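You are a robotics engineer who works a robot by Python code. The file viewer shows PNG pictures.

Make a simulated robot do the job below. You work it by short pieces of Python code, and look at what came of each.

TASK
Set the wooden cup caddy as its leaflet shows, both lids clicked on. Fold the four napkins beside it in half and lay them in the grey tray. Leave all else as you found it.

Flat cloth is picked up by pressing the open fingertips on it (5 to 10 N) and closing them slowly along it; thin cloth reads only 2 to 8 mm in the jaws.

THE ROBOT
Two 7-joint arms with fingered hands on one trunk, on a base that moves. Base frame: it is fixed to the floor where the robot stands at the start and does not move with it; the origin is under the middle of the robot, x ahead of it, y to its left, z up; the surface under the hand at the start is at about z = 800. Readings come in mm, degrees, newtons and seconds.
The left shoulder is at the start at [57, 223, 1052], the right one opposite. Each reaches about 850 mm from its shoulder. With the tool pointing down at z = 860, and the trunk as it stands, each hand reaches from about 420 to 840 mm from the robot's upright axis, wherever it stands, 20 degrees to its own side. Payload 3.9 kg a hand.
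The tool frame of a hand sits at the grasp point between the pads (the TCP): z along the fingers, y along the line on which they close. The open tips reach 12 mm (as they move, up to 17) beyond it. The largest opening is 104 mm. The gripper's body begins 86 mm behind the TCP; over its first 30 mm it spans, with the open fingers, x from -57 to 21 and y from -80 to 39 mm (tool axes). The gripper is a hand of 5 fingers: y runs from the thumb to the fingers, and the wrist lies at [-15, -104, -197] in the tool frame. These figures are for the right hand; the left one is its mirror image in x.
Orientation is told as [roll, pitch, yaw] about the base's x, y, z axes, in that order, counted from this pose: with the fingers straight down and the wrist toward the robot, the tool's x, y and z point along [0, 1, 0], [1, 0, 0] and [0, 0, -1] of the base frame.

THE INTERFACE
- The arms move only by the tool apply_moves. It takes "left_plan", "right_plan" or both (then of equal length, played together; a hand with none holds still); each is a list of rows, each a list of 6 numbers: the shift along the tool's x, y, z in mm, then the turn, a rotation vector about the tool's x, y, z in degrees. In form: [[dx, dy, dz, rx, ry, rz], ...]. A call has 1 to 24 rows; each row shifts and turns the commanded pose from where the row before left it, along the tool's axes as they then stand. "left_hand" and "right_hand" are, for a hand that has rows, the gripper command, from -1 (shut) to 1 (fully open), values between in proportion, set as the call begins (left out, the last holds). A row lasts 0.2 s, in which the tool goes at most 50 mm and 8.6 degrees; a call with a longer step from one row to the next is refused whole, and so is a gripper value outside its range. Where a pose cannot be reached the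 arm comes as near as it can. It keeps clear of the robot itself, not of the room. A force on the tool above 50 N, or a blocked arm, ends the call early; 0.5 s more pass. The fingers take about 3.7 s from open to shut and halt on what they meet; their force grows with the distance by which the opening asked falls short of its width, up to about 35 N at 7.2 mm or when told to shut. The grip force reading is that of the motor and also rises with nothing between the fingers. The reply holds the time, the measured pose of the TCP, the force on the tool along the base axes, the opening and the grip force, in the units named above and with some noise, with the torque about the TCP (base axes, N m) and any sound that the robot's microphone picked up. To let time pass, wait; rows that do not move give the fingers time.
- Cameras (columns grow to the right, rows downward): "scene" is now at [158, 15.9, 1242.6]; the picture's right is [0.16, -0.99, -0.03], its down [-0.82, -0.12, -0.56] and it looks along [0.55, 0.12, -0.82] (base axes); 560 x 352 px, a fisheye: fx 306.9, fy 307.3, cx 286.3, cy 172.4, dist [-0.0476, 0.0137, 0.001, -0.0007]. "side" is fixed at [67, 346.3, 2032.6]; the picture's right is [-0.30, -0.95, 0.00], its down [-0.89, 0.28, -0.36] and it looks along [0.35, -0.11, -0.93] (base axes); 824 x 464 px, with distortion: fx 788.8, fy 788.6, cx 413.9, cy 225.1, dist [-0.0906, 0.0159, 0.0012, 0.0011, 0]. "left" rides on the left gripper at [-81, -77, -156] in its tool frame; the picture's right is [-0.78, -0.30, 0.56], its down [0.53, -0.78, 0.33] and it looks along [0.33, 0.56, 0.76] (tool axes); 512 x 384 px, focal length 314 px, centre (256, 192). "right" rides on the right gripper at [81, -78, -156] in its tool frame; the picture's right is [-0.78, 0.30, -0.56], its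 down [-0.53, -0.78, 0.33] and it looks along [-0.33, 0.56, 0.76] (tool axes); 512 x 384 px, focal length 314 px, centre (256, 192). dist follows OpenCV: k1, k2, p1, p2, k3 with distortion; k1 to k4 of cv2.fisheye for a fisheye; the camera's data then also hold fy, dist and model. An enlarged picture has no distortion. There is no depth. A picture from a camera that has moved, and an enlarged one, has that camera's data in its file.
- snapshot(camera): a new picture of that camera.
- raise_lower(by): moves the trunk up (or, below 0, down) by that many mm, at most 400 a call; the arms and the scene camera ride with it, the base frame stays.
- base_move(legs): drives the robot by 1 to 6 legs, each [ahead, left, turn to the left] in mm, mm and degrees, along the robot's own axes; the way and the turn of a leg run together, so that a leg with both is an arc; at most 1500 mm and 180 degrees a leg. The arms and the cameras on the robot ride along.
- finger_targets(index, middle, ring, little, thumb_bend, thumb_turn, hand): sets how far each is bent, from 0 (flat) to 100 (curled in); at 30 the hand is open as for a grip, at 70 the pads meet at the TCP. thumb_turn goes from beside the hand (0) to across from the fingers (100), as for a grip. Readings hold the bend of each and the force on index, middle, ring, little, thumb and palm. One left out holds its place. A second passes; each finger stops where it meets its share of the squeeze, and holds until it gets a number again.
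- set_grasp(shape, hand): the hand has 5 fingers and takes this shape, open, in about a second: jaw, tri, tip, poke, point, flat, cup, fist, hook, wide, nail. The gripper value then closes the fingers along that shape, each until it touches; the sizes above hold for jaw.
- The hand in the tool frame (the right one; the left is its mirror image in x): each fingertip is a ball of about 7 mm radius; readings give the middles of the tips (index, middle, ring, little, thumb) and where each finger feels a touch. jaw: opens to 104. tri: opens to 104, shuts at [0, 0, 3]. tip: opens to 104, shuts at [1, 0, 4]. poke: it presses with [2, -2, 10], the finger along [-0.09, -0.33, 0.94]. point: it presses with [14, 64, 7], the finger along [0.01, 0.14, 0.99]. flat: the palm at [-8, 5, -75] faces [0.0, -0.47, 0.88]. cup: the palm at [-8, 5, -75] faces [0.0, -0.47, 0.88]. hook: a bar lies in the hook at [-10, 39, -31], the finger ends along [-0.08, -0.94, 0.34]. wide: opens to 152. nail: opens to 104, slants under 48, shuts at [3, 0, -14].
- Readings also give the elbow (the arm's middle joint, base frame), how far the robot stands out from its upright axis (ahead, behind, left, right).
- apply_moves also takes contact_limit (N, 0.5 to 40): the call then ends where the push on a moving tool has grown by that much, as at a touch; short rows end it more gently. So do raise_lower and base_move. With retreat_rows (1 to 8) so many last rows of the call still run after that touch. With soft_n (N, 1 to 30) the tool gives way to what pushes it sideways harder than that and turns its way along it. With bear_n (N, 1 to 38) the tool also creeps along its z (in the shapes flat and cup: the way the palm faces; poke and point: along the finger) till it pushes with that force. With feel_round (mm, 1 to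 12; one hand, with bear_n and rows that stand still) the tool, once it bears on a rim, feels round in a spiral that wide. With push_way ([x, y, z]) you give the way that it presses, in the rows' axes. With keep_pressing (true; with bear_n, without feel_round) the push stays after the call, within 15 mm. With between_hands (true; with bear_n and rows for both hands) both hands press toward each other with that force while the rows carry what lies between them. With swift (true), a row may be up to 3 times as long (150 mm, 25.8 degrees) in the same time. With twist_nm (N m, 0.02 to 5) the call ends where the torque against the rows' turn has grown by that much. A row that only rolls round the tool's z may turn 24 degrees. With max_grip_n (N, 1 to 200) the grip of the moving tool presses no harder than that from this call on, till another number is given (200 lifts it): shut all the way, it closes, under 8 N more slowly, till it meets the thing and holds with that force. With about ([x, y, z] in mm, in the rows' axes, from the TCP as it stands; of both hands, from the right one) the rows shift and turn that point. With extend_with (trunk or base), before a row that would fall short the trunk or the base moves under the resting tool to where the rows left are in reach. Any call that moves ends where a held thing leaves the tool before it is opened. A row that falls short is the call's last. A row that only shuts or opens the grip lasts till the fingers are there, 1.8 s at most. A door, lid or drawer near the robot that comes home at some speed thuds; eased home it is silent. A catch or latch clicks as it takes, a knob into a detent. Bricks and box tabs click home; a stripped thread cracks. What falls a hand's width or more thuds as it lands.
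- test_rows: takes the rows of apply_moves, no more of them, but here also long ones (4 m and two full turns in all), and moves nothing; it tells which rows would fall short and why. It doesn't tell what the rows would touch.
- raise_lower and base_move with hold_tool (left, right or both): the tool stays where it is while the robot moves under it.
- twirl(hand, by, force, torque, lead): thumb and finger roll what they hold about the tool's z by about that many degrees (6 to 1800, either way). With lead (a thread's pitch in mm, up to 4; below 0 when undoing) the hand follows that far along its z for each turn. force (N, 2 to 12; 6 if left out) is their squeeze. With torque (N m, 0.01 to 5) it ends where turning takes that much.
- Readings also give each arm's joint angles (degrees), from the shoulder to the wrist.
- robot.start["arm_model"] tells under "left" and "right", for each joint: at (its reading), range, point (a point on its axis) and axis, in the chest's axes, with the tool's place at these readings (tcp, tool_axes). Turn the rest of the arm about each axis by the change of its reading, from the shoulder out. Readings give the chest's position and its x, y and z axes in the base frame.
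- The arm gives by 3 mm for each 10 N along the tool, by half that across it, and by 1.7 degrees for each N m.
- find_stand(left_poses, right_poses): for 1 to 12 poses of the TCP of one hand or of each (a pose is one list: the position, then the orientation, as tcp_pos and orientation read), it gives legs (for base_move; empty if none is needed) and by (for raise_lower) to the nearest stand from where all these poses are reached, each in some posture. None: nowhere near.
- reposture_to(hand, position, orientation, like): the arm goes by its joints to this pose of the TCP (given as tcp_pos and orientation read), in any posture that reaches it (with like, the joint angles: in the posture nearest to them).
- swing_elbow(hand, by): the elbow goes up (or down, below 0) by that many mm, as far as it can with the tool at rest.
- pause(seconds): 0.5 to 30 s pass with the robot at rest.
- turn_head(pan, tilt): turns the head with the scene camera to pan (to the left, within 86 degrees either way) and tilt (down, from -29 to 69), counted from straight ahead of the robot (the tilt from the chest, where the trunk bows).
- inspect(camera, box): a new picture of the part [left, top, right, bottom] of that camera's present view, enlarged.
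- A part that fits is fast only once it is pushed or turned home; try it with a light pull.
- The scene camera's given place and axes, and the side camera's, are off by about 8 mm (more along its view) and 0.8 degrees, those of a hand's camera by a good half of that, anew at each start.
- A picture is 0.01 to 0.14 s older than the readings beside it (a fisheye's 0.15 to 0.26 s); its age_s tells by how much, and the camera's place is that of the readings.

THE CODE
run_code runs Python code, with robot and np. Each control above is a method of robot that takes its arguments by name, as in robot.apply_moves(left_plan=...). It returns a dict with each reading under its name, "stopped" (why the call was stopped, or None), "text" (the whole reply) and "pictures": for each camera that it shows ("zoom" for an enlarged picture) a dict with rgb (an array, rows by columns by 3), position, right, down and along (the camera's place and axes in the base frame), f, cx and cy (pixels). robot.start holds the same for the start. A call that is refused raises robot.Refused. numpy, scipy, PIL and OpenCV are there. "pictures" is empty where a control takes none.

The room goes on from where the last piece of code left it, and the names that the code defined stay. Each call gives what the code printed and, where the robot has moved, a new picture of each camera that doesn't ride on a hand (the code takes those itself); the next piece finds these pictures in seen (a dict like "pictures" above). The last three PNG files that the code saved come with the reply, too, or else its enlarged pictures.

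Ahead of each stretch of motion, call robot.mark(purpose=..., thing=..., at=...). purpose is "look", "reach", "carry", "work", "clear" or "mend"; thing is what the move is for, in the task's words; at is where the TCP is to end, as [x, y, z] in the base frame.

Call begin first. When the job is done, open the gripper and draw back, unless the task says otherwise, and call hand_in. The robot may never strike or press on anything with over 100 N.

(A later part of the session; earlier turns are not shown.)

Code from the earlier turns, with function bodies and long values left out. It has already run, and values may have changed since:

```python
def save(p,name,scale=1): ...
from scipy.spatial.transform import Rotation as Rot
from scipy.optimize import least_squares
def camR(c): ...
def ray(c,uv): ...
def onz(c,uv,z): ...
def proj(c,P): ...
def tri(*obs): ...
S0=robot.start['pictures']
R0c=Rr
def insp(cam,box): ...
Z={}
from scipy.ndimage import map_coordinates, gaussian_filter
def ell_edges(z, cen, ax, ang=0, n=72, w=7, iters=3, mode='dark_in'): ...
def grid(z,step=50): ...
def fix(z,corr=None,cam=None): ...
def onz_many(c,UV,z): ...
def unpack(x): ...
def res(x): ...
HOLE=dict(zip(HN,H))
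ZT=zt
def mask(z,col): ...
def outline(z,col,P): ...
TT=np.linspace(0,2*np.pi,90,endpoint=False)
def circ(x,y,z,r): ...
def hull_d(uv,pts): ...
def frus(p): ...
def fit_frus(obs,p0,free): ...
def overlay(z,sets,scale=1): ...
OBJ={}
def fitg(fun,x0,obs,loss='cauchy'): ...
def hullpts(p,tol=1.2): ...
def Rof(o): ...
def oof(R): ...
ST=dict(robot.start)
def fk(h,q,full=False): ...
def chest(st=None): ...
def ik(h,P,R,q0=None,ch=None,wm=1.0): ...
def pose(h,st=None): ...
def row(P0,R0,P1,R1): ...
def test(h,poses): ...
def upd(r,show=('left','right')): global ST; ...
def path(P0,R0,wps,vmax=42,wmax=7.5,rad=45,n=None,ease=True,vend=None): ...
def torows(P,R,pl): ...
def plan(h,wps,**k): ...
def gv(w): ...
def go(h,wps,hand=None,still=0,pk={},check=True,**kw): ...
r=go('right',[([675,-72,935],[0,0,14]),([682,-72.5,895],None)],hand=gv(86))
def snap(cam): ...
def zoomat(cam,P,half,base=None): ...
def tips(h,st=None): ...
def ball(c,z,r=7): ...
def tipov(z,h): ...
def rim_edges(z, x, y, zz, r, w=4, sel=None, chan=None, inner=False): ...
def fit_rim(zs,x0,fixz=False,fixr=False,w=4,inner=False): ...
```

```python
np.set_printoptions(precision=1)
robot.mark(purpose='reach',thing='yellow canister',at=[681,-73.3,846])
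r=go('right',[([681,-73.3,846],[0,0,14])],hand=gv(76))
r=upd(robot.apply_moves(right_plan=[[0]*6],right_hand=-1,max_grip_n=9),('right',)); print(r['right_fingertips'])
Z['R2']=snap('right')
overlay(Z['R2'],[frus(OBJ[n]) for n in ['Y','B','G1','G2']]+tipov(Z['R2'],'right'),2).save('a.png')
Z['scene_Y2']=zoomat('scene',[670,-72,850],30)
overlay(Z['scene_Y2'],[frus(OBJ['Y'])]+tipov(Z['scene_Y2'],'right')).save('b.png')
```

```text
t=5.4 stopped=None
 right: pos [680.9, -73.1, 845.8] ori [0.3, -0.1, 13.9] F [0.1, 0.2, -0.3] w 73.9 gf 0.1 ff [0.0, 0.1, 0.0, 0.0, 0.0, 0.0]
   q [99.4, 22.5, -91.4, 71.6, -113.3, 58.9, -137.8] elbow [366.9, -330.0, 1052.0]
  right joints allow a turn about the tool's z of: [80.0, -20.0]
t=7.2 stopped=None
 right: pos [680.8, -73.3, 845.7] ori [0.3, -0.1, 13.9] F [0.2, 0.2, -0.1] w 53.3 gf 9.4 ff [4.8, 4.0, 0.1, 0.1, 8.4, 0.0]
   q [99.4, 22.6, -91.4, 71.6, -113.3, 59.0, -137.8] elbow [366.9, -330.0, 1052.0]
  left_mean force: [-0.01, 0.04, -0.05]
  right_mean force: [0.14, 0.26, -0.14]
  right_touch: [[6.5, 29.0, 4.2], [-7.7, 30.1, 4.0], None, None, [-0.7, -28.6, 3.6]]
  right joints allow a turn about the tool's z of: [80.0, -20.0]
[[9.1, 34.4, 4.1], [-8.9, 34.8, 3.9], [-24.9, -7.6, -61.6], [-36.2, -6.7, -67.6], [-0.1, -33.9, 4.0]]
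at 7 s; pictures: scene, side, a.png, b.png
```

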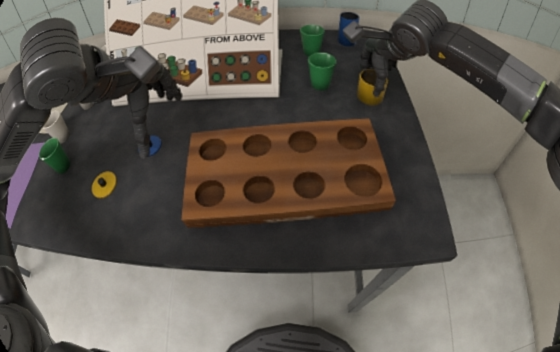

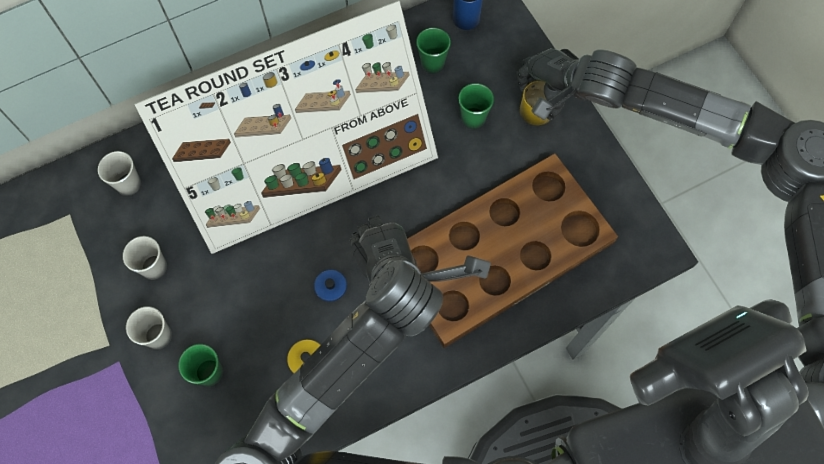

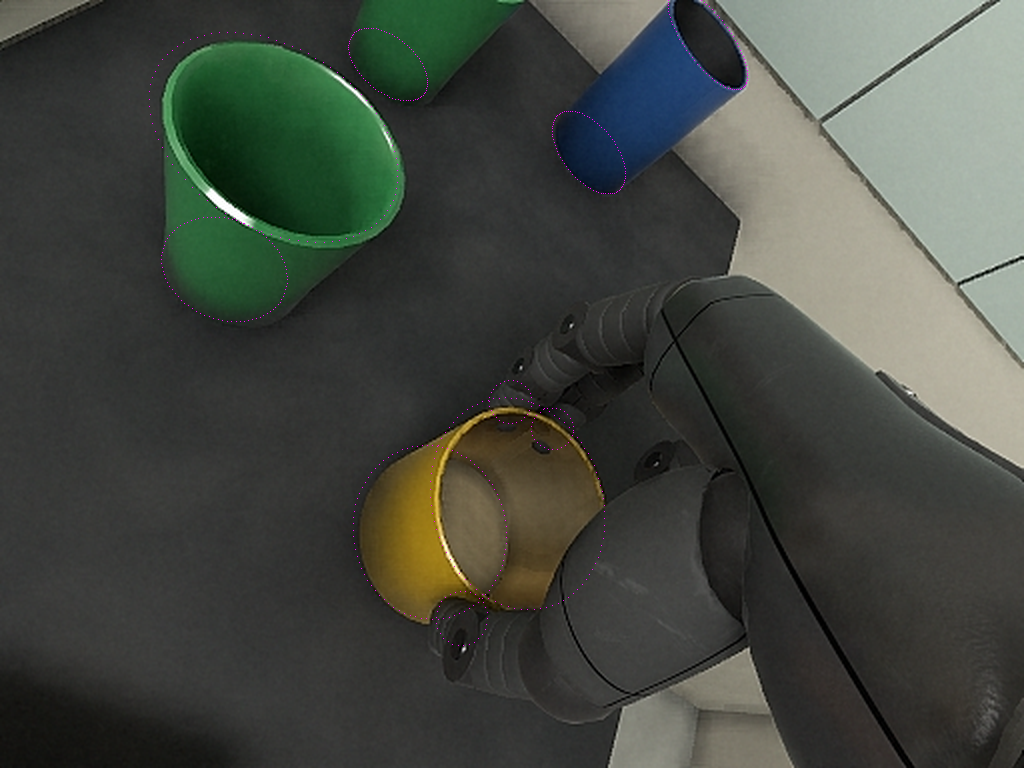

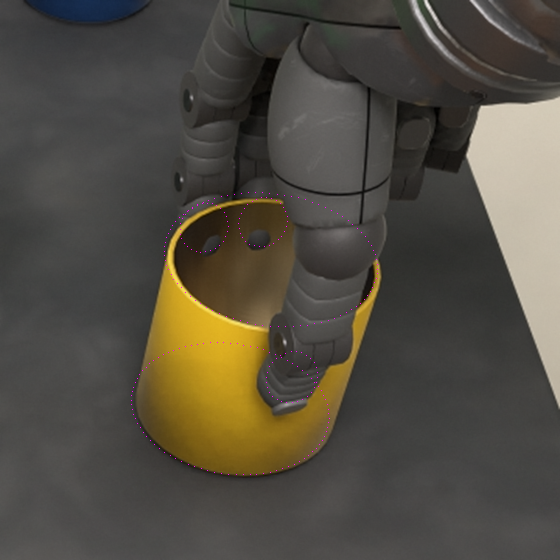

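```python
h=HOLE['F4']
robot.mark(purpose='carry',thing='yellow canister',at=[h[0],h[1],858])
r=go('right',[([681,-73.3,908],None),([h[0],h[1],908],None),([h[0],h[1],888],None)],pk=dict(rad=30))
def held(hd,below,r0,r1,above,off=(0,0)):
    P,R=pose(hd); c=P+R@np.array([off[0],off[1],0]); return frus([c[0],c[1],c[2]-below,c[2]+above,r0,r1])
def holes(): return [circ(h[0],h[1],ZT,h[2]) for h in HOLE.values()]
Z['R3']=snap('right'); Z['R3z']=zoomat('right',[h[0],h[1],860],80,Z['R3'])
overlay(Z['R3'],holes()+[held('right',43.7,29.7,29.7,11.2)],2).save('a.png')
Z['scene_Y3']=zoomat('scene',[h[0],h[1],860],45)
overlay(Z['scene_Y3'],holes()+[held('right',43.7,29.7,29.7,11.2)]).save('b.png')
Z['side_Y3']=zoomat('side',[h[0],h[1],860],40)
overlay(Z['side_Y3'],holes()+[held('right',43.7,29.7,29.7,11.2)]).save('c.png')
```

```text
t=9.9 stopped=None
 right: pos [435.2, -55.3, 888.8] ori [0.3, 0.1, 14.3] F [0.1, 0.2, -0.8] w 53.0 gf 9.0 ff [4.7, 3.9, 0.1, 0.0, 8.4, 0.0]
   q [107.7, 36.2, -91.3, 129.0, -119.0, 81.7, -98.3] elbow [331.0, -400.0, 1092.0]
  right_touch: [[6.2, 29.1, 3.3], [-8.7, 30.0, 4.2], None, None, [-0.8, -28.0, 3.2]]
  right joints allow a turn about the tool's z of: [310.0, -50.0]
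at 10 s; pictures: scene, side, a.png, b.png, c.png
```

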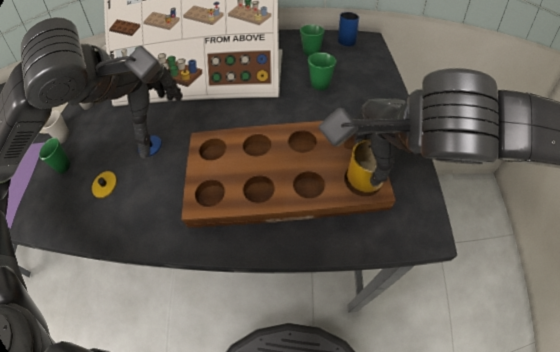

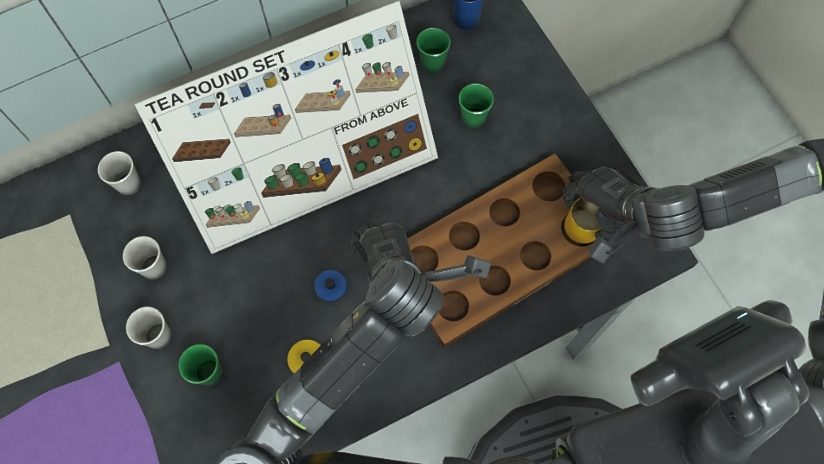

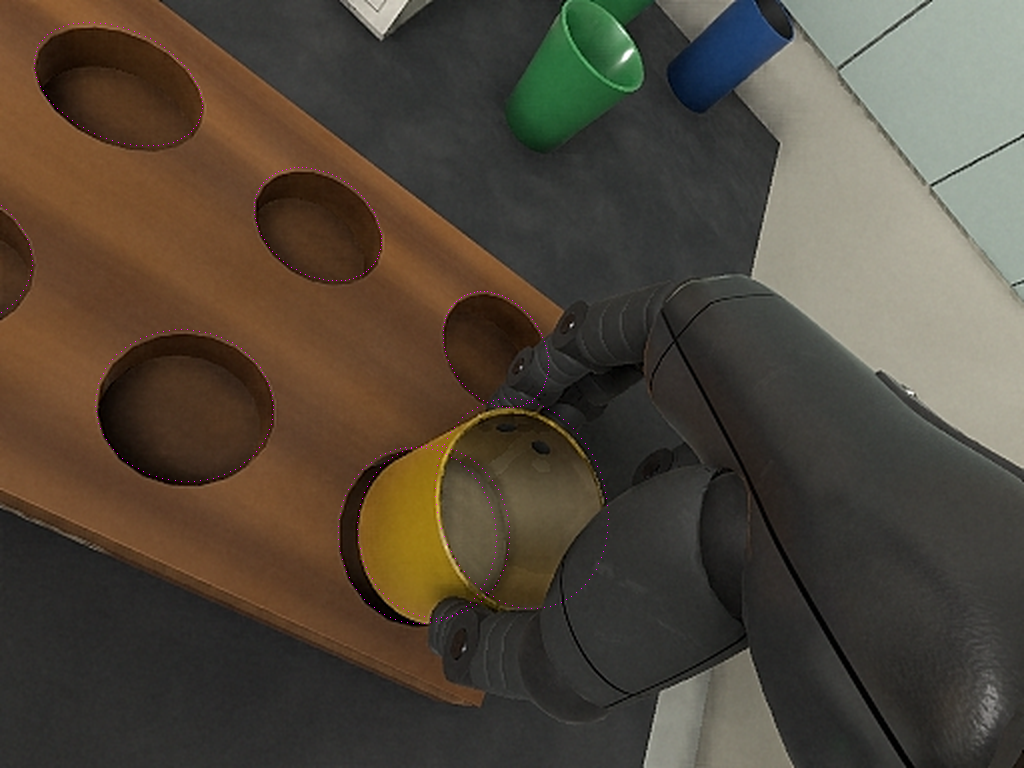

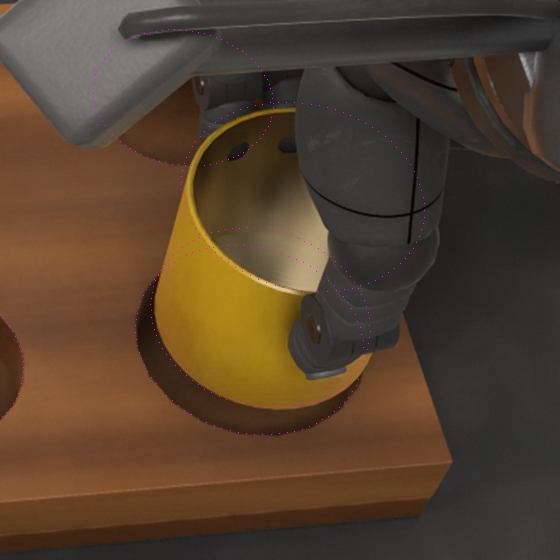

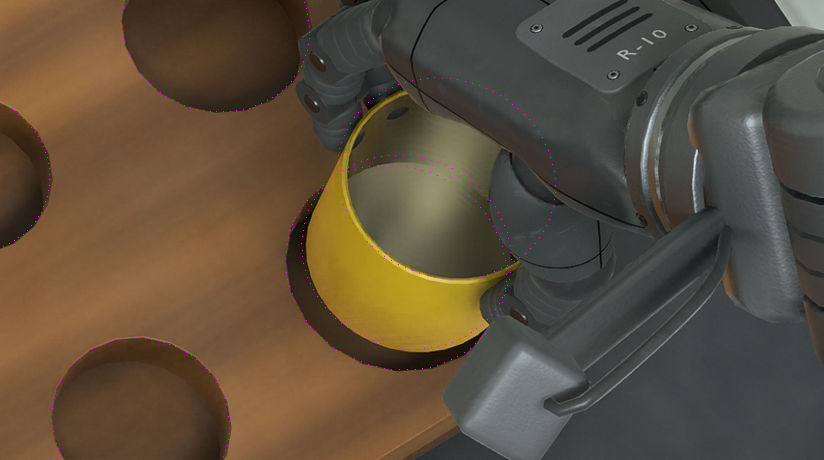

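```python
r=go('right',[([h[0],h[1]+0.3,852],[0,0,14])],pk=dict(vmax=6,ease=False),contact_limit=4)
```

```text
t=12.1 stopped=stopped in row 7 (right hand): the force on the tool changed by as much as was asked; the commanded pose now lies on the row's line, as far along as the tool got
 right: pos [435.7, -54.9, 857.2] ori [0.3, 0.1, 13.8] F [-0.3, 0.5, 0.9] w 53.0 gf 8.7 ff [4.7, 4.2, 0.1, 0.0, 8.4, 0.0]
   q [104.0, 35.9, -94.0, 129.2, -124.8, 80.6, -96.3] elbow [334.0, -399.0, 1073.0]
  right_touch: [[7.0, 29.1, 3.5], [-8.7, 29.0, 4.2], None, None, [-1.4, -29.0, 2.9]]
  right joints allow a turn about the tool's z of: [310.0, -50.0]
  stopped in row 7 (right hand): the force on the tool changed by as much as was asked; the commanded pose now lies on the row's line, as far along as the tool got
at 12 s; pictures: scene, side
```

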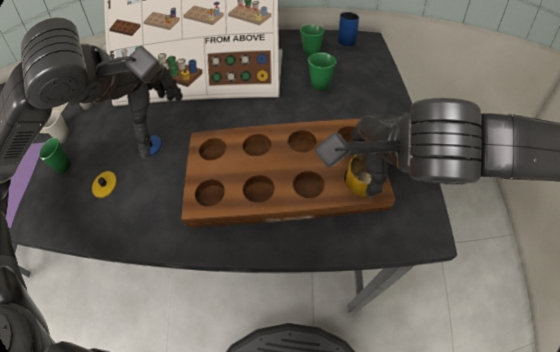

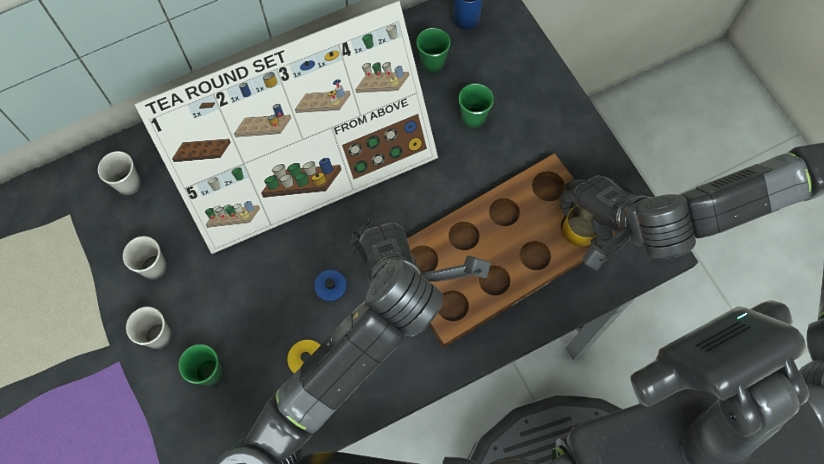

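```python
print('leg foot',onz(fix(S0['scene']),(351,311),0),onz(fix(S0['side']),(572,358),0))
print('bar',onz(fix(S0['scene']),(360,292),100),onz(fix(S0['scene']),(358,272),100))
print('left leg',onz(fix(S0['scene']),(29,274),0))
def chest_at(x,y,hd,dz=0):
    bx,by,bh=ST['robot x, y, heading']; cp,cR=chest(); Rz=Rot.from_euler('z',hd-bh,degrees=True).as_matrix()
    return Rz@(cp-[bx,by,0])+[x,y,dz],Rz@cR
def best(hd,p,os,ch,q0=None):
    o=[]
    for oo in os:
        q,e,m,el=ik(hd,p,Rof(oo),ch=ch,q0=q0); o.append((round(m) if e<1 else -round(e),oo))
    return o
for st in [(130,0,0),(160,0,0),(60,0,25),(80,0,30),(100,0,20),(100,30,30),(120,0,15),(60,0,40)]:
    ch=chest_at(*st); print(st)
    print('  B ',best('right',[905,-19,874],[[0,0,0],[0,0,15],[0,-12,15],[0,-20,15]],ch,[100,10,-90,50,-110,50,-140]))
    print('  B4',best('right',[522,-32,886],[[0,0,-20],[0,0,15],[0,-12,15],[0,-20,15]],ch))
    print('  G2',best('right',[828,71,862],[[0,0,0],[0,0,15],[0,0,30]],ch,[100,10,-90,50,-110,50,-140]))
    print('  B2',best('right',[480,131,874],[[0,0,0],[0,0,15],[0,0,30]],ch))
print(robot.find_stand(right_poses=[[905,-19,874,0,0,10],[905,-19,930,0,0,10],[522,-32,886,0,0,14],[522,-32,930,0,0,14]])['text'])
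```

```text
leg foot [ 359.3 -182.7    0. ] [ 357.6 -176.8    0. ]
bar [ 421.3 -193.5  100. ] [ 501.5 -178.3  100. ]
left leg [  90.  1506.5    0. ]
(130, 0, 0)
  B  [(-10, [0, 0, 0]), (-11, [0, 0, 15]), (22, [0, -12, 15]), (33, [0, -20, 15])]
  B4 [(17, [0, 0, -20]), (10, [0, 0, 15]), (3, [0, -12, 15]), (-9, [0, -20, 15])]
  G2 [(14, [0, 0, 0]), (18, [0, 0, 15]), (8, [0, 0, 30])]
  B2 [(14, [0, 0, 0]), (20, [0, 0, 15]), (25, [0, 0, 30])]
(160, 0, 0)
  B  [(20, [0, 0, 0]), (13, [0, 0, 15]), (34, [0, -12, 15]), (34, [0, -20, 15])]
  B4 [(13, [0, 0, -20]), (5, [0, 0, 15]), (-11, [0, -12, 15]), (-27, [0, -20, 15])]
  G2 [(19, [0, 0, 0]), (23, [0, 0, 15]), (19, [0, 0, 30])]
  B2 [(12, [0, 0, 0]), (17, [0, 0, 15]), (22, [0, 0, 30])]
(60, 0, 25)
  B  [(29, [0, 0, 0]), (8, [0, 0, 15]), (28, [0, -12, 15]), (34, [0, -20, 15])]
  B4 [(8, [0, 0, -20]), (3, [0, 0, 15]), (-23, [0, -12, 15]), (-41, [0, -20, 15])]
  G2 [(47, [0, 0, 0]), (37, [0, 0, 15]), (16, [0, 0, 30])]
  B2 [(19, [0, 0, 0]), (18, [0, 0, 15]), (16, [0, 0, 30])]
(80, 0, 30)
  B  [(40, [0, 0, 0]), (21, [0, 0, 15]), (37, [0, -12, 15]), (31, [0, -20, 15])]
  B4 [(1, [0, 0, -20]), (-20, [0, 0, 15]), (-49, [0, -12, 15]), (-68, [0, -20, 15])]
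  G2 [(43, [0, 0, 0]), (44, [0, 0, 15]), (24, [0, 0, 30])]
  B2 [(16, [0, 0, 0]), (12, [0, 0, 15]), (10, [0, 0, 30])]
(100, 0, 20)
  B  [(38, [0, 0, 0]), (18, [0, 0, 15]), (36, [0, -12, 15]), (29, [0, -20, 15])]
  B4 [(6, [0, 0, -20]), (-5, [0, 0, 15]), (-33, [0, -12, 15]), (-51, [0, -20, 15])]
  G2 [(45, [0, 0, 0]), (43, [0, 0, 15]), (22, [0, 0, 30])]
  B2 [(19, [0, 0, 0]), (18, [0, 0, 15]), (15, [0, 0, 30])]
(100, 30, 30)
  B  [(43, [0, 0, 0]), (24, [0, 0, 15]), (39, [0, -12, 15]), (29, [0, -20, 15])]
  B4 [(-22, [0, 0, -20]), (-40, [0, 0, 15]), (-70, [0, -12, 15]), (-91, [0, -20, 15])]
  G2 [(41, [0, 0, 0]), (47, [0, 0, 15]), (27, [0, 0, 30])]
  B2 [(9, [0, 0, 0]), (5, [0, 0, 15]), (2, [0, 0, 30])]
(120, 0, 15)
  B  [(39, [0, 0, 0]), (20, [0, 0, 15]), (38, [0, -12, 15]), (32, [0, -20, 15])]
  B4 [(7, [0, 0, -20]), (-2, [0, 0, 15]), (-30, [0, -12, 15]), (-47, [0, -20, 15])]
  G2 [(40, [0, 0, 0]), (43, [0, 0, 15]), (23, [0, 0, 30])]
  B2 [(19, [0, 0, 0]), (20, [0, 0, 15]), (17, [0, 0, 30])]
(60, 0, 40)
  B  [(40, [0, 0, 0]), (20, [0, 0, 15]), (35, [0, -12, 15]), (31, [0, -20, 15])]
  B4 [(-15, [0, 0, -20]), (-32, [0, 0, 15]), (-62, [0, -12, 15]), (-82, [0, -20, 15])]
  G2 [(43, [0, 0, 0]), (44, [0, 0, 15]), (23, [0, 0, 30])]
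  B2 [(10, [0, 0, 0]), (6, [0, 0, 15]), (4, [0, 0, 30])]
legs: [[225.0, 300.0, 0.0], [0.0, 0.0, 30.0]]
by: 200.0
at 12 s; pictures: scene, side
```

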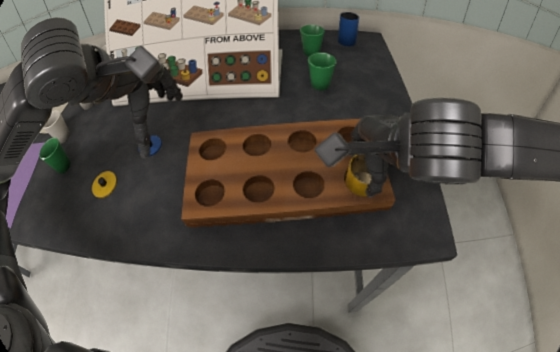

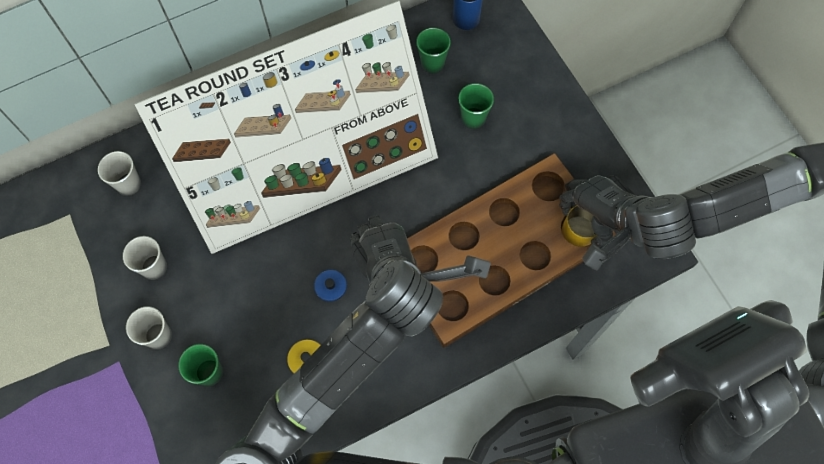

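```python
Z['side_base']=insp('side',[440,280,760,464]); save(Z['side_base'],'a.png')
Z['scene_base']=insp('scene',[215,200,430,352]); save(Z['scene_base'],'b.png')
for zz in (150,250,350,450):
    print(zz,[onz(fix(S0['scene']),uv,zz)[:2].round().tolist() for uv in [(228,350),(250,333),(288,324),(325,330),(355,350)]])
    print('   ',[onz(fix(S0['side']),uv,zz)[:2].round().tolist() for uv in [(469,455),(480,430),(510,408),(550,396),(600,399),(622,410)]])
```

```text
150 [[122.0, 243.0], [202.0, 180.0], [259.0, 55.0], [255.0, -76.0], [191.0, -191.0]]
    [[195.0, 173.0], [242.0, 130.0], [269.0, 46.0], [267.0, -55.0], [224.0, -166.0], [183.0, -207.0]]
250 [[125.0, 222.0], [198.0, 165.0], [250.0, 51.0], [246.0, -67.0], [188.0, -172.0]]
    [[189.0, 182.0], [233.0, 141.0], [258.0, 61.0], [256.0, -34.0], [215.0, -139.0], [177.0, -177.0]]
350 [[128.0, 202.0], [194.0, 149.0], [241.0, 48.0], [237.0, -59.0], [185.0, -153.0]]
    [[182.0, 191.0], [223.0, 153.0], [248.0, 77.0], [246.0, -12.0], [207.0, -112.0], [171.0, -148.0]]
450 [[131.0, 181.0], [190.0, 134.0], [231.0, 44.0], [228.0, -51.0], [182.0, -135.0]]
    [[175.0, 200.0], [214.0, 164.0], [237.0, 93.0], [235.0, 9.0], [199.0, -85.0], [165.0, -119.0]]
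at 12 s; pictures: a.png, b.png
```

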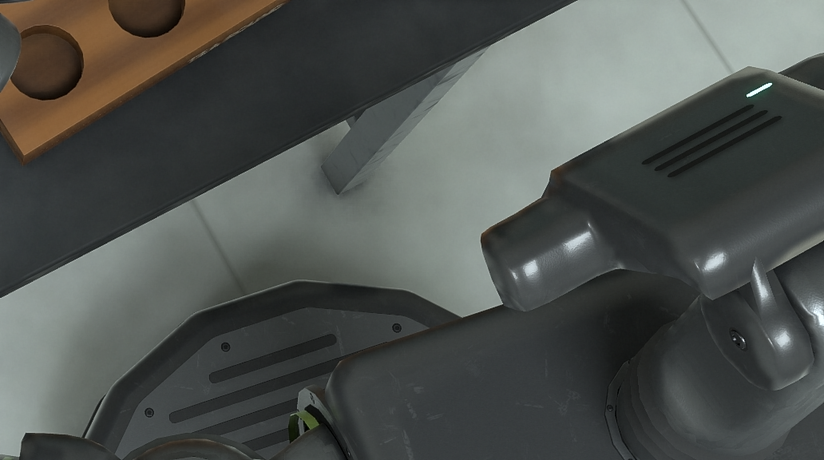

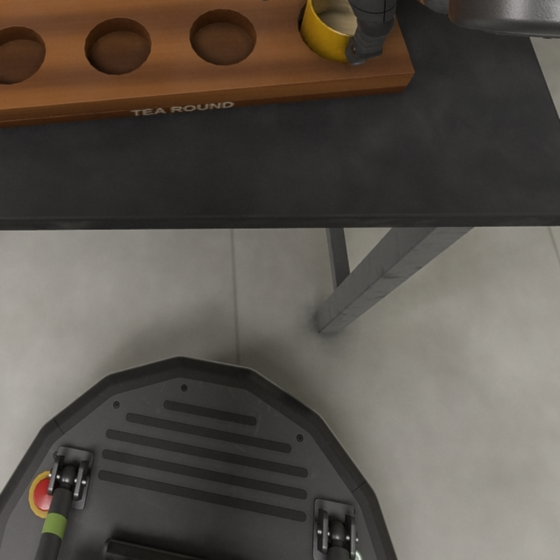

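```python
zb=fix(Z['scene_base'])
print('leg',[onz(zb,uv,0)[:2].round().tolist() for uv in [(314,316),(321,334),(335,332)]])
print('leg side',[onz(fix(Z['side_base']),uv,0)[:2].round().tolist() for uv in [(322,165),(339,195),(362,183)]])
print('base vertex',tri((zb,(181,356)),(fix(Z['side_base']),(192,313))),tri((zb,(252,367)),(fix(Z['side_base']),(303,280))),tri((zb,(300,438)),(fix(Z['side_base']),(397,328))))
for zz in (100,220): print([onz(zb,uv,zz)[:2].round().tolist() for uv in [(0,491),(42,428),(104,376),(181,356),(252,367),(318,412),(372,490),(396,555)]])
z=insp('scene',[150,330,420,352]); save(z,'a.png'); Z['scene_down']=z
print([onz(fix(z),(280,v),790).round().tolist() for v in (300,350,400,450,500,559)])
```

```text
leg [[378.0, -164.0], [351.0, -177.0], [358.0, -201.0]]
leg side [[388.0, -173.0], [352.0, -178.0], [357.0, -206.0]]
base vertex (array([257.8,  50.5, 220.9]), array([1.2, 1.2])) (array([252. , -46.3, 279.6]), array([1.5, 1.5])) (array([ 186. , -114.7,  267.4]), array([0.1, 0.1]))
[[56.0, 285.0], [139.0, 246.0], [221.0, 169.0], [268.0, 55.0], [271.0, -58.0], [228.0, -162.0], [146.0, -241.0], [79.0, -273.0]]
[[66.0, 256.0], [141.0, 222.0], [215.0, 153.0], [257.0, 50.0], [259.0, -50.0], [221.0, -143.0], [147.0, -215.0], [87.0, -243.0]]
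[[150.0, 28.0, 790.0], [121.0, 23.0, 790.0], [94.0, 19.0, 790.0], [70.0, 14.0, 790.0], [48.0, 11.0, 790.0], [24.0, 6.0, 790.0]]
at 12 s; pictures: a.png
```

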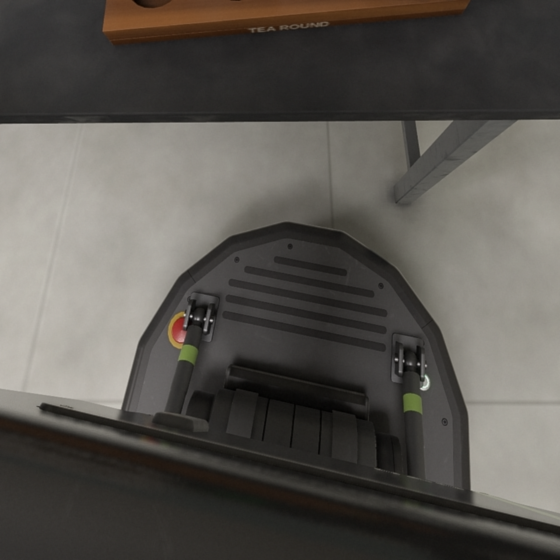

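```python
qL0=[105,30,-95,110,119,-75,100]
print(ik('left',[430,263,936],Rof([0,0,0]),q0=qL0))
for st in [(140,50,0),(140,50,8),(125,50,8),(150,70,4)]:
    ch=chest_at(*st); print(st)
    print(' R B ',best('right',[905,-19,874],[[0,0,0],[0,0,15],[0,-8,10],[0,-15,10]],ch,[100,10,-90,50,-110,50,-140]))
    print(' R B4',best('right',[522,-32,886],[[0,0,-20],[0,0,15],[0,-8,10],[0,-15,10]],ch))
    print(' R G2',best('right',[828,71,862],[[0,0,0],[0,0,15]],ch,[100,10,-90,50,-110,50,-140]))
    print(' R B2',best('right',[480,131,874],[[0,0,0],[0,0,15],[0,0,30]],ch))
    for nm,p,ys in [('blid',[473,362,812],[0,-30,-60]),('ylid',[368,429,812],[0,-30,-60]),('B4top',[522,-32,907],[-20,-45,-70]),('F4top',[435,-55,880],[-20,-45,-70]),('W1',[754,650,862],[0,20,40]),('W2',[590,635,862],[0,20,40]),('B3',[500,54,874],[0,-20,-45]),('B1',[460,208,874],[0,-30,-60])]:
        print(' L',nm,best('left',p,[[0,0,y] for y in ys],ch))
```

```text
(array([117.9,  73.3, -91.8, 133.6,  72.4, -79.7,  62.1]), np.float64(0.0013296715063196255), np.float64(10.358128167465509), array([ 165.1,  531. , 1087.6]))
(140, 50, 0)
 R B  [(22, [0, 0, 0]), (2, [0, 0, 15]), (26, [0, -8, 10]), (38, [0, -15, 10])]
 R B4 [(9, [0, 0, -20]), (4, [0, 0, 15]), (-8, [0, -8, 10]), (-24, [0, -15, 10])]
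 R G2 [(26, [0, 0, 0]), (29, [0, 0, 15])]
 R B2 [(19, [0, 0, 0]), (19, [0, 0, 15]), (16, [0, 0, 30])]
 L blid [(-22, [0, 0, 0]), (4, [0, 0, -30]), (15, [0, 0, -60])]
 L ylid [(-33, [0, 0, 0]), (2, [0, 0, -30]), (12, [0, 0, -60])]
 L B4top [(19, [0, 0, -20]), (23, [0, 0, -45]), (28, [0, 0, -70])]
 L F4top [(16, [0, 0, -20]), (14, [0, 0, -45]), (16, [0, 0, -70])]
 L W1 [(40, [0, 0, 0]), (42, [0, 0, 20]), (40, [0, 0, 40])]
 L W2 [(40, [0, 0, 0]), (31, [0, 0, 20]), (44, [0, 0, 40])]
 L B3 [(10, [0, 0, 0]), (7, [0, 0, -20]), (9, [0, 0, -45])]
 L B1 [(-47, [0, 0, 0]), (-37, [0, 0, -30]), (-6, [0, 0, -60])]
(140, 50, 8)
 R B  [(36, [0, 0, 0]), (16, [0, 0, 15]), (35, [0, -8, 10]), (36, [0, -15, 10])]
 R B4 [(3, [0, 0, -20]), (-12, [0, 0, 15]), (-30, [0, -8, 10]), (-46, [0, -15, 10])]
 R G2 [(39, [0, 0, 0]), (41, [0, 0, 15])]
 R B2 [(17, [0, 0, 0]), (13, [0, 0, 15]), (11, [0, 0, 30])]
 L blid [(-5, [0, 0, 0]), (8, [0, 0, -30]), (20, [0, 0, -60])]
 L ylid [(-27, [0, 0, 0]), (4, [0, 0, -30]), (14, [0, 0, -60])]
 L B4top [(19, [0, 0, -20]), (29, [0, 0, -45]), (35, [0, 0, -70])]
 L F4top [(15, [0, 0, -20]), (18, [0, 0, -45]), (22, [0, 0, -70])]
 L W1 [(24, [0, 0, 0]), (41, [0, 0, 20]), (43, [0, 0, 40])]
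 L W2 [(44, [0, 0, 0]), (44, [0, 0, 20]), (36, [0, 0, 40])]
 L B3 [(16, [0, 0, 0]), (13, [0, 0, -20]), (15, [0, 0, -45])]
 L B1 [(-26, [0, 0, 0]), (-16, [0, 0, -30]), (5, [0, 0, -60])]
(125, 50, 8)
 R B  [(31, [0, 0, 0]), (11, [0, 0, 15]), (31, [0, -8, 10]), (39, [0, -15, 10])]
 R B4 [(5, [0, 0, -20]), (-2, [0, 0, 15]), (-21, [0, -8, 10]), (-37, [0, -15, 10])]
 R G2 [(38, [0, 0, 0]), (38, [0, 0, 15])]
 R B2 [(19, [0, 0, 0]), (15, [0, 0, 15]), (13, [0, 0, 30])]
 L blid [(2, [0, 0, 0]), (11, [0, 0, -30]), (22, [0, 0, -60])]
 L ylid [(-21, [0, 0, 0]), (5, [0, 0, -30]), (16, [0, 0, -60])]
 L B4top [(21, [0, 0, -20]), (32, [0, 0, -45]), (33, [0, 0, -70])]
 L F4top [(17, [0, 0, -20]), (21, [0, 0, -45]), (24, [0, 0, -70])]
 L W1 [(-2, [0, 0, 0]), (32, [0, 0, 20]), (38, [0, 0, 40])]
 L W2 [(42, [0, 0, 0]), (41, [0, 0, 20]), (35, [0, 0, 40])]
 L B3 [(18, [0, 0, 0]), (16, [0, 0, -20]), (18, [0, 0, -45])]
 L B1 [(-16, [0, 0, 0]), (-6, [0, 0, -30]), (8, [0, 0, -60])]
(150, 70, 4)
 R B  [(34, [0, 0, 0]), (14, [0, 0, 15]), (33, [0, -8, 10]), (37, [0, -15, 10])]
 R B4 [(2, [0, 0, -20]), (-12, [0, 0, 15]), (-32, [0, -8, 10]), (-48, [0, -15, 10])]
 R G2 [(37, [0, 0, 0]), (40, [0, 0, 15])]
 R B2 [(15, [0, 0, 0]), (11, [0, 0, 15]), (9, [0, 0, 30])]
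 L blid [(-26, [0, 0, 0]), (2, [0, 0, -30]), (13, [0, 0, -60])]
 L ylid [(-45, [0, 0, 0]), (-9, [0, 0, -30]), (8, [0, 0, -60])]
 L B4top [(21, [0, 0, -20]), (28, [0, 0, -45]), (32, [0, 0, -70])]
 L F4top [(14, [0, 0, -20]), (18, [0, 0, -45]), (21, [0, 0, -70])]
 L W1 [(41, [0, 0, 0]), (42, [0, 0, 20]), (37, [0, 0, 40])]
 L W2 [(35, [0, 0, 0]), (44, [0, 0, 20]), (41, [0, 0, 40])]
 L B3 [(15, [0, 0, 0]), (11, [0, 0, -20]), (12, [0, 0, -45])]
 L B1 [(-38, [0, 0, 0]), (-33, [0, 0, -30]), (-4, [0, 0, -60])]
at 12 s; pictures: none, as the robot has not moved
```

```python
R0c=dict(R0c); R0c['cam']='right'
# tile joint foot points
print(tri((fix(Z['scene_R']),(376,85)),(fix(Z['right_R']),(444,59)),(fix(Z['R1']),(374,86.5))))
print(tri((fix(Z['scene_R']),(376,85)),(fix(Z['R1']),(374,86.5))), tri((fix(Z['R2']),(410.5,60.5)),(fix(Z['R1']),(374,86.5)),(fix(Z['R3']),(420,34))))
print(tri((fix(R0c),(358.5,67)),(fix(Z['R1']),(439.5,158.5)),(fix(Z['R3']),(466,92))))
print('table back corner',tri((fix(Z['R1']),(340,129)),(fix(Z['R3']),(389.5,72)),(fix(Z['scene_R']),(383,190))))
BRl=np.array([642,124,802.]); BLl=np.array([587,536,802.]); nrm=np.cross(BLl-BRl,np.array([667.7,280.2,893.9])-BRl); nrm/=np.linalg.norm(nrm)
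def onplane(c,uv,p0,n): d=ray(c,uv); return c['position']+d*((p0-c['position'])@n)/(d@n)
LEAF=[BRl,BLl,onplane(fix(S0['side']),(135,103),BRl,nrm),onplane(fix(S0['side']),(401,2),BRl,nrm)]; print(LEAF,nrm)
print('back foot',onz(fix(Z['R1']),(120,5),802))
```

```text
(array([995. , -97.3, 873.8]), array([1.2, 1. , 1.2]))
(array([991.8, -97.3, 875.1]), array([1.1, 1.1])) (array([997.7, -98.1, 873.4]), array([0.8, 0.3, 0.5]))
(array([1023.5, -244.1,  873.2]), array([1.6, 1.1, 0.6]))
table back corner (array([ 999.4, -122.4,  796.2]), array([0.6, 0.4, 1. ]))
[array([642., 124., 802.]), array([587., 536., 802.]), array([ 724.4,  552.8, 1077.7]), array([ 777.3,  143.9, 1074.4])] [ 0.9  0.1 -0.4]
back foot [831.7 148.8 802. ]
at 12 s; pictures: none, as the robot has not moved
```

```python
for st in [(130,40,0),(125,35,0),(115,30,3),(140,50,-3)]:
    ch=chest_at(*st); print(st, 'leg clr',round(np.hypot(351-st[0],-177-st[1])-275))
    print(' R B ',best('right',[905,-19,876],[[0,0,-10],[0,-6,0],[0,-10,0],[0,-15,0]],ch,[100,10,-90,50,-110,50,-140]))
    print(' R Bup',best('right',[895,-19,920],[[0,0,-10],[0,-6,0],[0,-10,0],[0,-15,0]],ch,[100,10,-90,50,-110,50,-140]))
    for pt in (0,-6,-10):
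        os=[list(oof(Rot.from_euler('z',y,degrees=True).as_matrix()@Rof([0,pt,0])).round()) for y in (0,-20,-40)]
        print(' R B4',pt,[m for m,_ in best('right',[522,-32,888],os,ch)],[m for m,_ in best('right',[522,-32,930],os,ch)])
```

```text
(130, 40, 0) leg clr 35
 R B  [(-5, [0, 0, -10]), (25, [0, -6, 0]), (29, [0, -10, 0]), (32, [0, -15, 0])]
 R Bup [(6, [0, 0, -10]), (27, [0, -6, 0]), (31, [0, -10, 0]), (34, [0, -15, 0])]
 R B4 0 [8, 12, 19] [9, 14, 19]
 R B4 -6 [4, 10, 18] [5, 11, 19]
 R B4 -10 [2, 8, 18] [3, 9, 18]
(125, 35, 0) leg clr 35
 R B  [(-9, [0, 0, -10]), (22, [0, -6, 0]), (26, [0, -10, 0]), (30, [0, -15, 0])]
 R Bup [(-5, [0, 0, -10]), (25, [0, -6, 0]), (29, [0, -10, 0]), (32, [0, -15, 0])]
 R B4 0 [9, 14, 19] [11, 15, 19]
 R B4 -6 [5, 11, 19] [7, 12, 19]
 R B4 -10 [3, 10, 19] [4, 11, 19]
(115, 30, 3) leg clr 39
 R B  [(-9, [0, 0, -10]), (25, [0, -6, 0]), (29, [0, -10, 0]), (33, [0, -15, 0])]
 R Bup [(-4, [0, 0, -10]), (28, [0, -6, 0]), (32, [0, -10, 0]), (35, [0, -15, 0])]
 R B4 0 [9, 13, 19] [11, 15, 19]
 R B4 -6 [5, 11, 19] [7, 12, 19]
 R B4 -10 [3, 10, 19] [4, 11, 19]
(140, 50, -3) leg clr 35
 R B  [(-5, [0, 0, -10]), (22, [0, -6, 0]), (26, [0, -10, 0]), (30, [0, -15, 0])]
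 R Bup [(6, [0, 0, -10]), (25, [0, -6, 0]), (28, [0, -10, 0]), (32, [0, -15, 0])]
 R B4 0 [7, 11, 18] [9, 13, 19]
 R B4 -6 [4, 9, 17] [5, 10, 18]
 R B4 -10 [1, 8, 17] [3, 9, 18]
at 12 s; pictures: none, as the robot has not moved
```

```python
def release(h,w,wps,pk={},**kw):
    rows=[[0]*6]+plan(h,wps,**pk); assert len(rows)<=24
    t=robot.test_rows(**{h+'_plan':rows})['text']
    if 'would fall short' in t: print(t); raise Exception('short')
    upd(robot.apply_moves(**{h+'_plan':[[0]*6],h+'_hand':gv(w)}),(h,))
    return go(h,wps,pk=pk,check=False,**kw)
robot.mark(purpose='clear',thing='yellow canister',at=[600,-65,950])
P,_=pose('right')
r=release('right',70,[([P[0],P[1],925],None),([640,-70,950],[0,-6,0])],pk=dict(rad=30))
robot.mark(purpose='reach',thing='blue canister',at=[764,-33,950])
r=upd(robot.base_move(legs=[[124,36.5,0]])); print(r['robot x, y, heading'],r['chest position'])
```

```text
t=13.6 stopped=None
 right: pos [435.7, -55.1, 856.9] ori [0.3, 0.2, 13.8] F [0.0, 0.2, -0.1] w 67.9 gf 0.0 ff [0.1, 0.0, 0.1, 0.1, 0.0, 0.0]
   q [104.0, 35.9, -94.1, 129.2, -124.7, 80.6, -96.3] elbow [334.0, -399.0, 1073.0]
  left_mean force: [0.1, -0.18, -0.02]
  right_mean force: [-0.03, 0.14, 0.36]
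  right joints allow a turn about the tool's z of: [310.0, -50.0]
t=15.9 stopped=None
 right: pos [639.5, -69.2, 950.9] ori [-0.3, -6.2, 0.2] F [0.1, 0.3, 0.0] w 67.9 gf 0.1 ff [0.1, 0.0, 0.0, 0.0, 0.0, 0.0]
   q [109.6, 25.1, -89.3, 87.5, -120.0, 75.9, -114.2] elbow [358.0, -344.0, 1106.0]
  right joints allow a turn about the tool's z of: [100.0, -40.0]
t=17.9 stopped=None
 left: pos [549.8, 300.5, 936.4] ori [-0.1, 0.1, 0.1] F [-0.1, 0.1, -0.3] w 103.7 gf 0.1 ff [0.0, 0.0, 0.1, 0.0, 0.0, 0.0]
   q [71.7, 64.9, -38.3, 133.9, 66.4, -98.1, 55.7] elbow [317.0, 552.0, 996.0]
 right: pos [759.0, -30.9, 951.4] ori [-0.2, -6.3, 0.3] F [0.0, 0.0, 0.0] w 67.9 gf 0.1 ff [0.0, 0.1, 0.0, 0.1, 0.0, 0.0]
   q [109.6, 25.1, -89.3, 87.7, -120.1, 75.9, -114.1] elbow [478.0, -306.0, 1106.0]
[121.0, 38.1, 0.1] [139.7, 38.3, 1058.3]
at 18 s; pictures: scene, side
```

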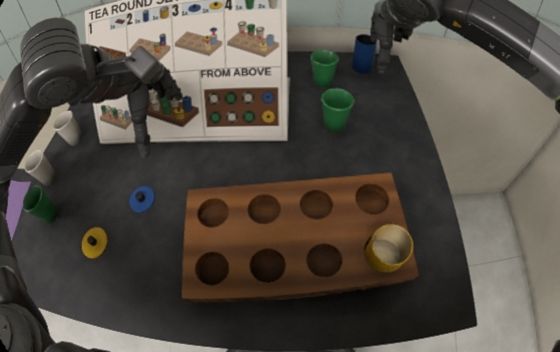

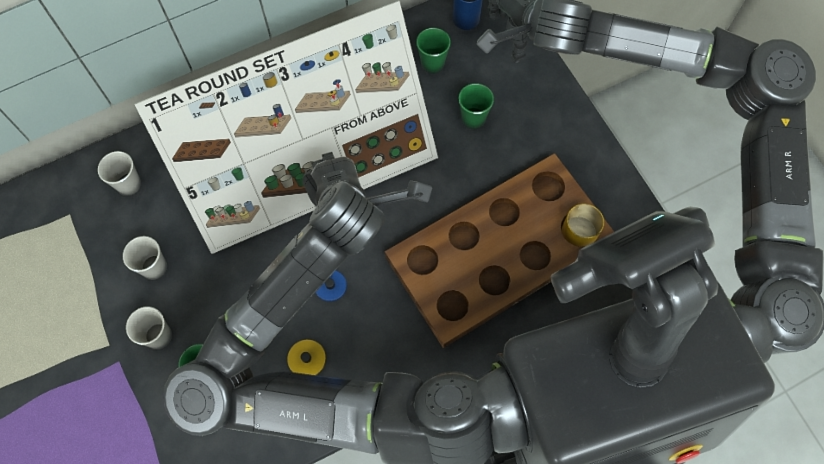

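```python
Z['scene_S1']=zoomat('scene',[450,80,834],125); overlay(Z['scene_S1'],holes()).save('c.png')
print(robot.test_rows(right_plan=[row(*pose('right'),[905,-19,876],Rof([0,-6,0]))])['text'])
robot.mark(purpose='reach',thing='blue canister',at=[905,-19,876])
r=go('right',[([880,-20,935],[0,-6,0]),([898,-19,915],None)])
Z['R4']=snap('right')
overlay(Z['R4'],[frus(OBJ[n]) for n in ['B','G1','G2']]+tipov(Z['R4'],'right'),2).save('a.png')
Z['scene_B']=zoomat('scene',[905,-19,880],40)
overlay(Z['scene_B'],[frus(OBJ[n]) for n in ['B','G1','G2']]+tipov(Z['scene_B'],'right')).save('b.png')
p=OBJ['B']; zr=zoomat('right',[p[0],p[1],p[3]],70,Z['R4']); print(fit_rim([zr],[p[0],p[1],p[3],25.6],fixz=True,w=8))
```

```text
every row is in reach
right fingertips at the last pose, as now bent (base frame): [[948.0, -10.0, 876.0], [948.0, -28.0, 876.0], [893.0, -44.0, 929.0], [891.0, -55.0, 936.0], [863.0, -19.0, 868.0]]
t=19.7 stopped=None
 right: pos [899.1, -19.1, 914.0] ori [-0.2, -5.9, -0.1] F [-0.1, -0.3, -0.5] w 67.9 gf 0.1 ff [0.1, 0.0, 0.0, 0.0, 0.0, 0.1]
   q [103.6, 1.7, -88.0, 33.0, -114.3, 58.7, -142.3] elbow [505.0, -175.0, 1077.0]
  right joints allow a turn about the tool's z of: [20.0, -20.0]
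(array([907.3, -18.3, 885.2,  25.7]), 0.06, [90])
at 20 s; pictures: scene, side, c.png, a.png, b.png
```

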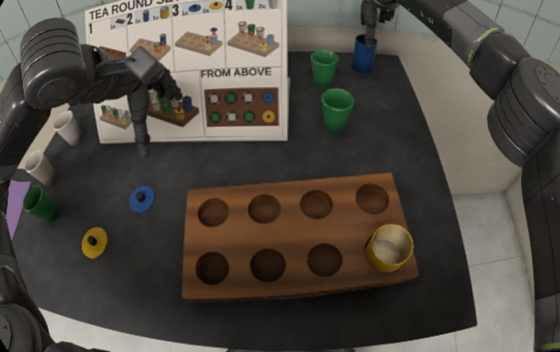

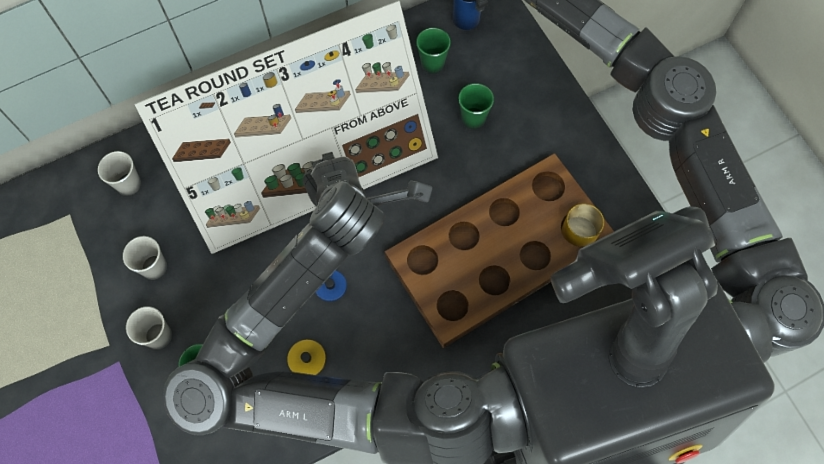

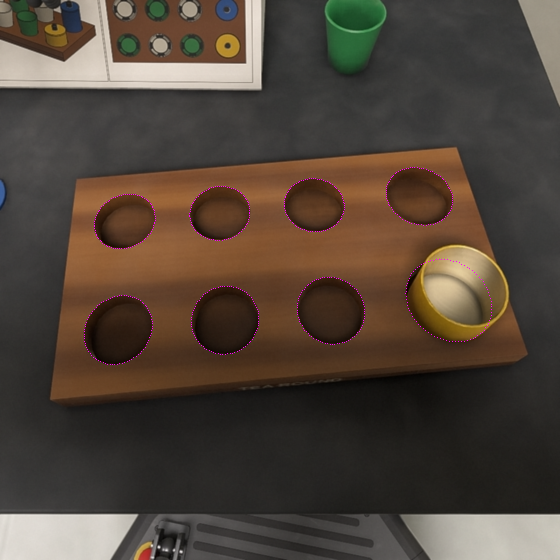

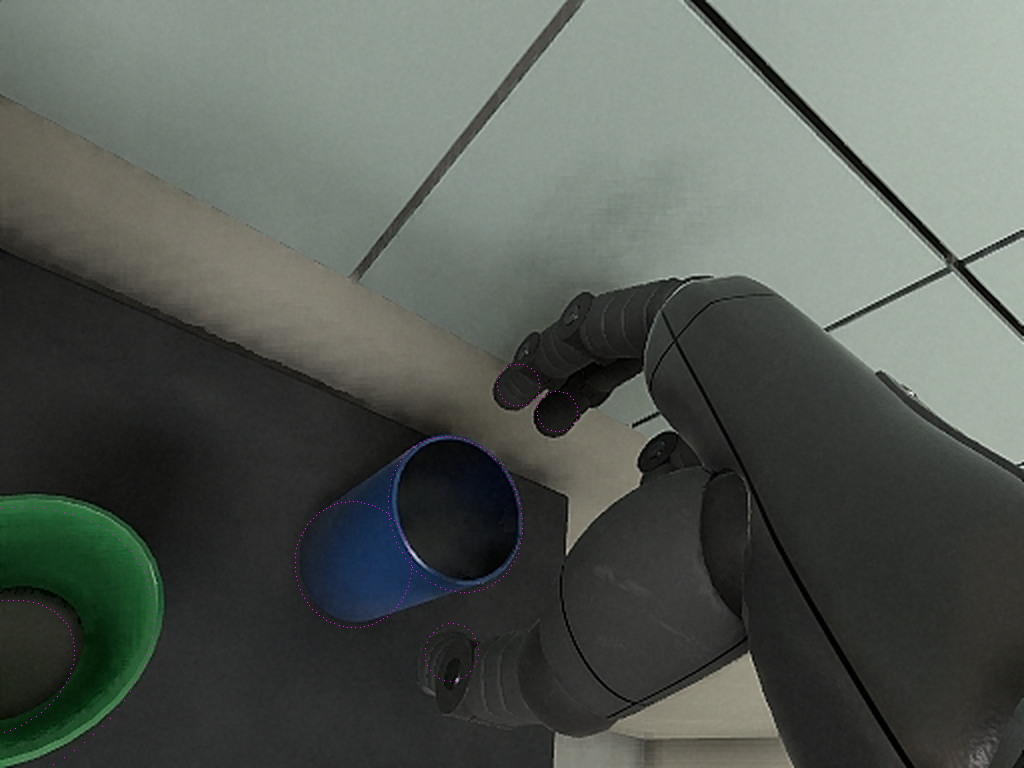

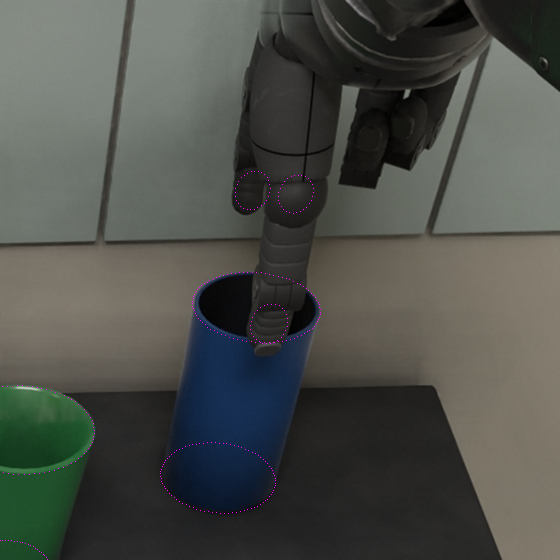

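```python
r=go('right',[([906.5,-18.5,898],None),([906.5,-18.5,874],None)],pk=dict(vmax=20))
r=upd(robot.apply_moves(right_plan=[[0]*6],right_hand=-1,max_grip_n=9),('right',))
Pg,Rg=pose('right')
zr=zoomat('right',[906,-18.5,870],75); print(fit_rim([zr],[907,-18.5,885.2,25.6],fixz=True,w=8)); overlay(zr,[frus([907,-18.5,802,885.2,25.6,25.6])]).save('a.png')
h=HOLE['B4']
for y in (-20,-30,-40):
    R1_=Rot.from_euler('z',y,degrees=True).as_matrix()@Rg
    print(y,test('right',[([895,-20,925],Rg),([h[0],h[1],930],R1_),([h[0],h[1],885],R1_)]))
```

```text
t=21.1 stopped=None
 right: pos [906.3, -18.5, 874.3] ori [-0.3, -5.9, -0.1] F [0.3, 0.0, -0.2] w 67.9 gf 0.0 ff [0.1, 0.0, 0.0, 0.0, 0.0, 0.1]
   q [100.1, -0.4, -88.8, 28.4, -114.9, 54.5, -143.3] elbow [505.0, -163.0, 1056.0]
  right joints allow a turn about the tool's z of: [10.0, -10.0]
t=23.4 stopped=None
 right: pos [906.2, -18.1, 875.1] ori [-0.2, -6.0, -0.1] F [1.0, -0.4, 2.1] w 43.9 gf 9.0 ff [4.6, 4.6, 0.1, 0.1, 8.1, 0.0]
   q [100.1, -0.5, -88.8, 28.4, -114.9, 54.5, -143.3] elbow [505.0, -163.0, 1057.0]
  left_mean force: [0.22, -0.01, -0.2]
  right_mean force: [0.41, 0.01, 0.45]
  right_touch: [[7.6, 24.1, 3.9], [-7.8, 25.0, 3.2], None, None, [-0.1, -25.2, 4.2]]
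  right joints allow a turn about the tool's z of: [20.0, -10.0]
(array([903.5, -19.3, 885.2,  26. ]), 0.13, [71])
-20 every row is in reach
right fingertips at the last pose, as now bent (base frame): [[552.0, -35.0, 883.0], [547.0, -52.0, 883.0], [501.0, -52.0, 947.0], [496.0, -62.0, 953.0], [493.0, -23.0, 878.0]]
-30 every row is in reach
right fingertips at the last pose, as now bent (base frame): [[551.0, -40.0, 883.0], [543.0, -56.0, 883.0], [498.0, -49.0, 947.0], [491.0, -57.0, 953.0], [495.0, -18.0, 878.0]]
-40 every row is in reach
right fingertips at the last pose, as now bent (base frame): [[550.0, -45.0, 883.0], [539.0, -60.0, 883.0], [496.0, -44.0, 947.0], [488.0, -52.0, 953.0], [498.0, -14.0, 878.0]]
at 23 s; pictures: scene, side, a.png
```

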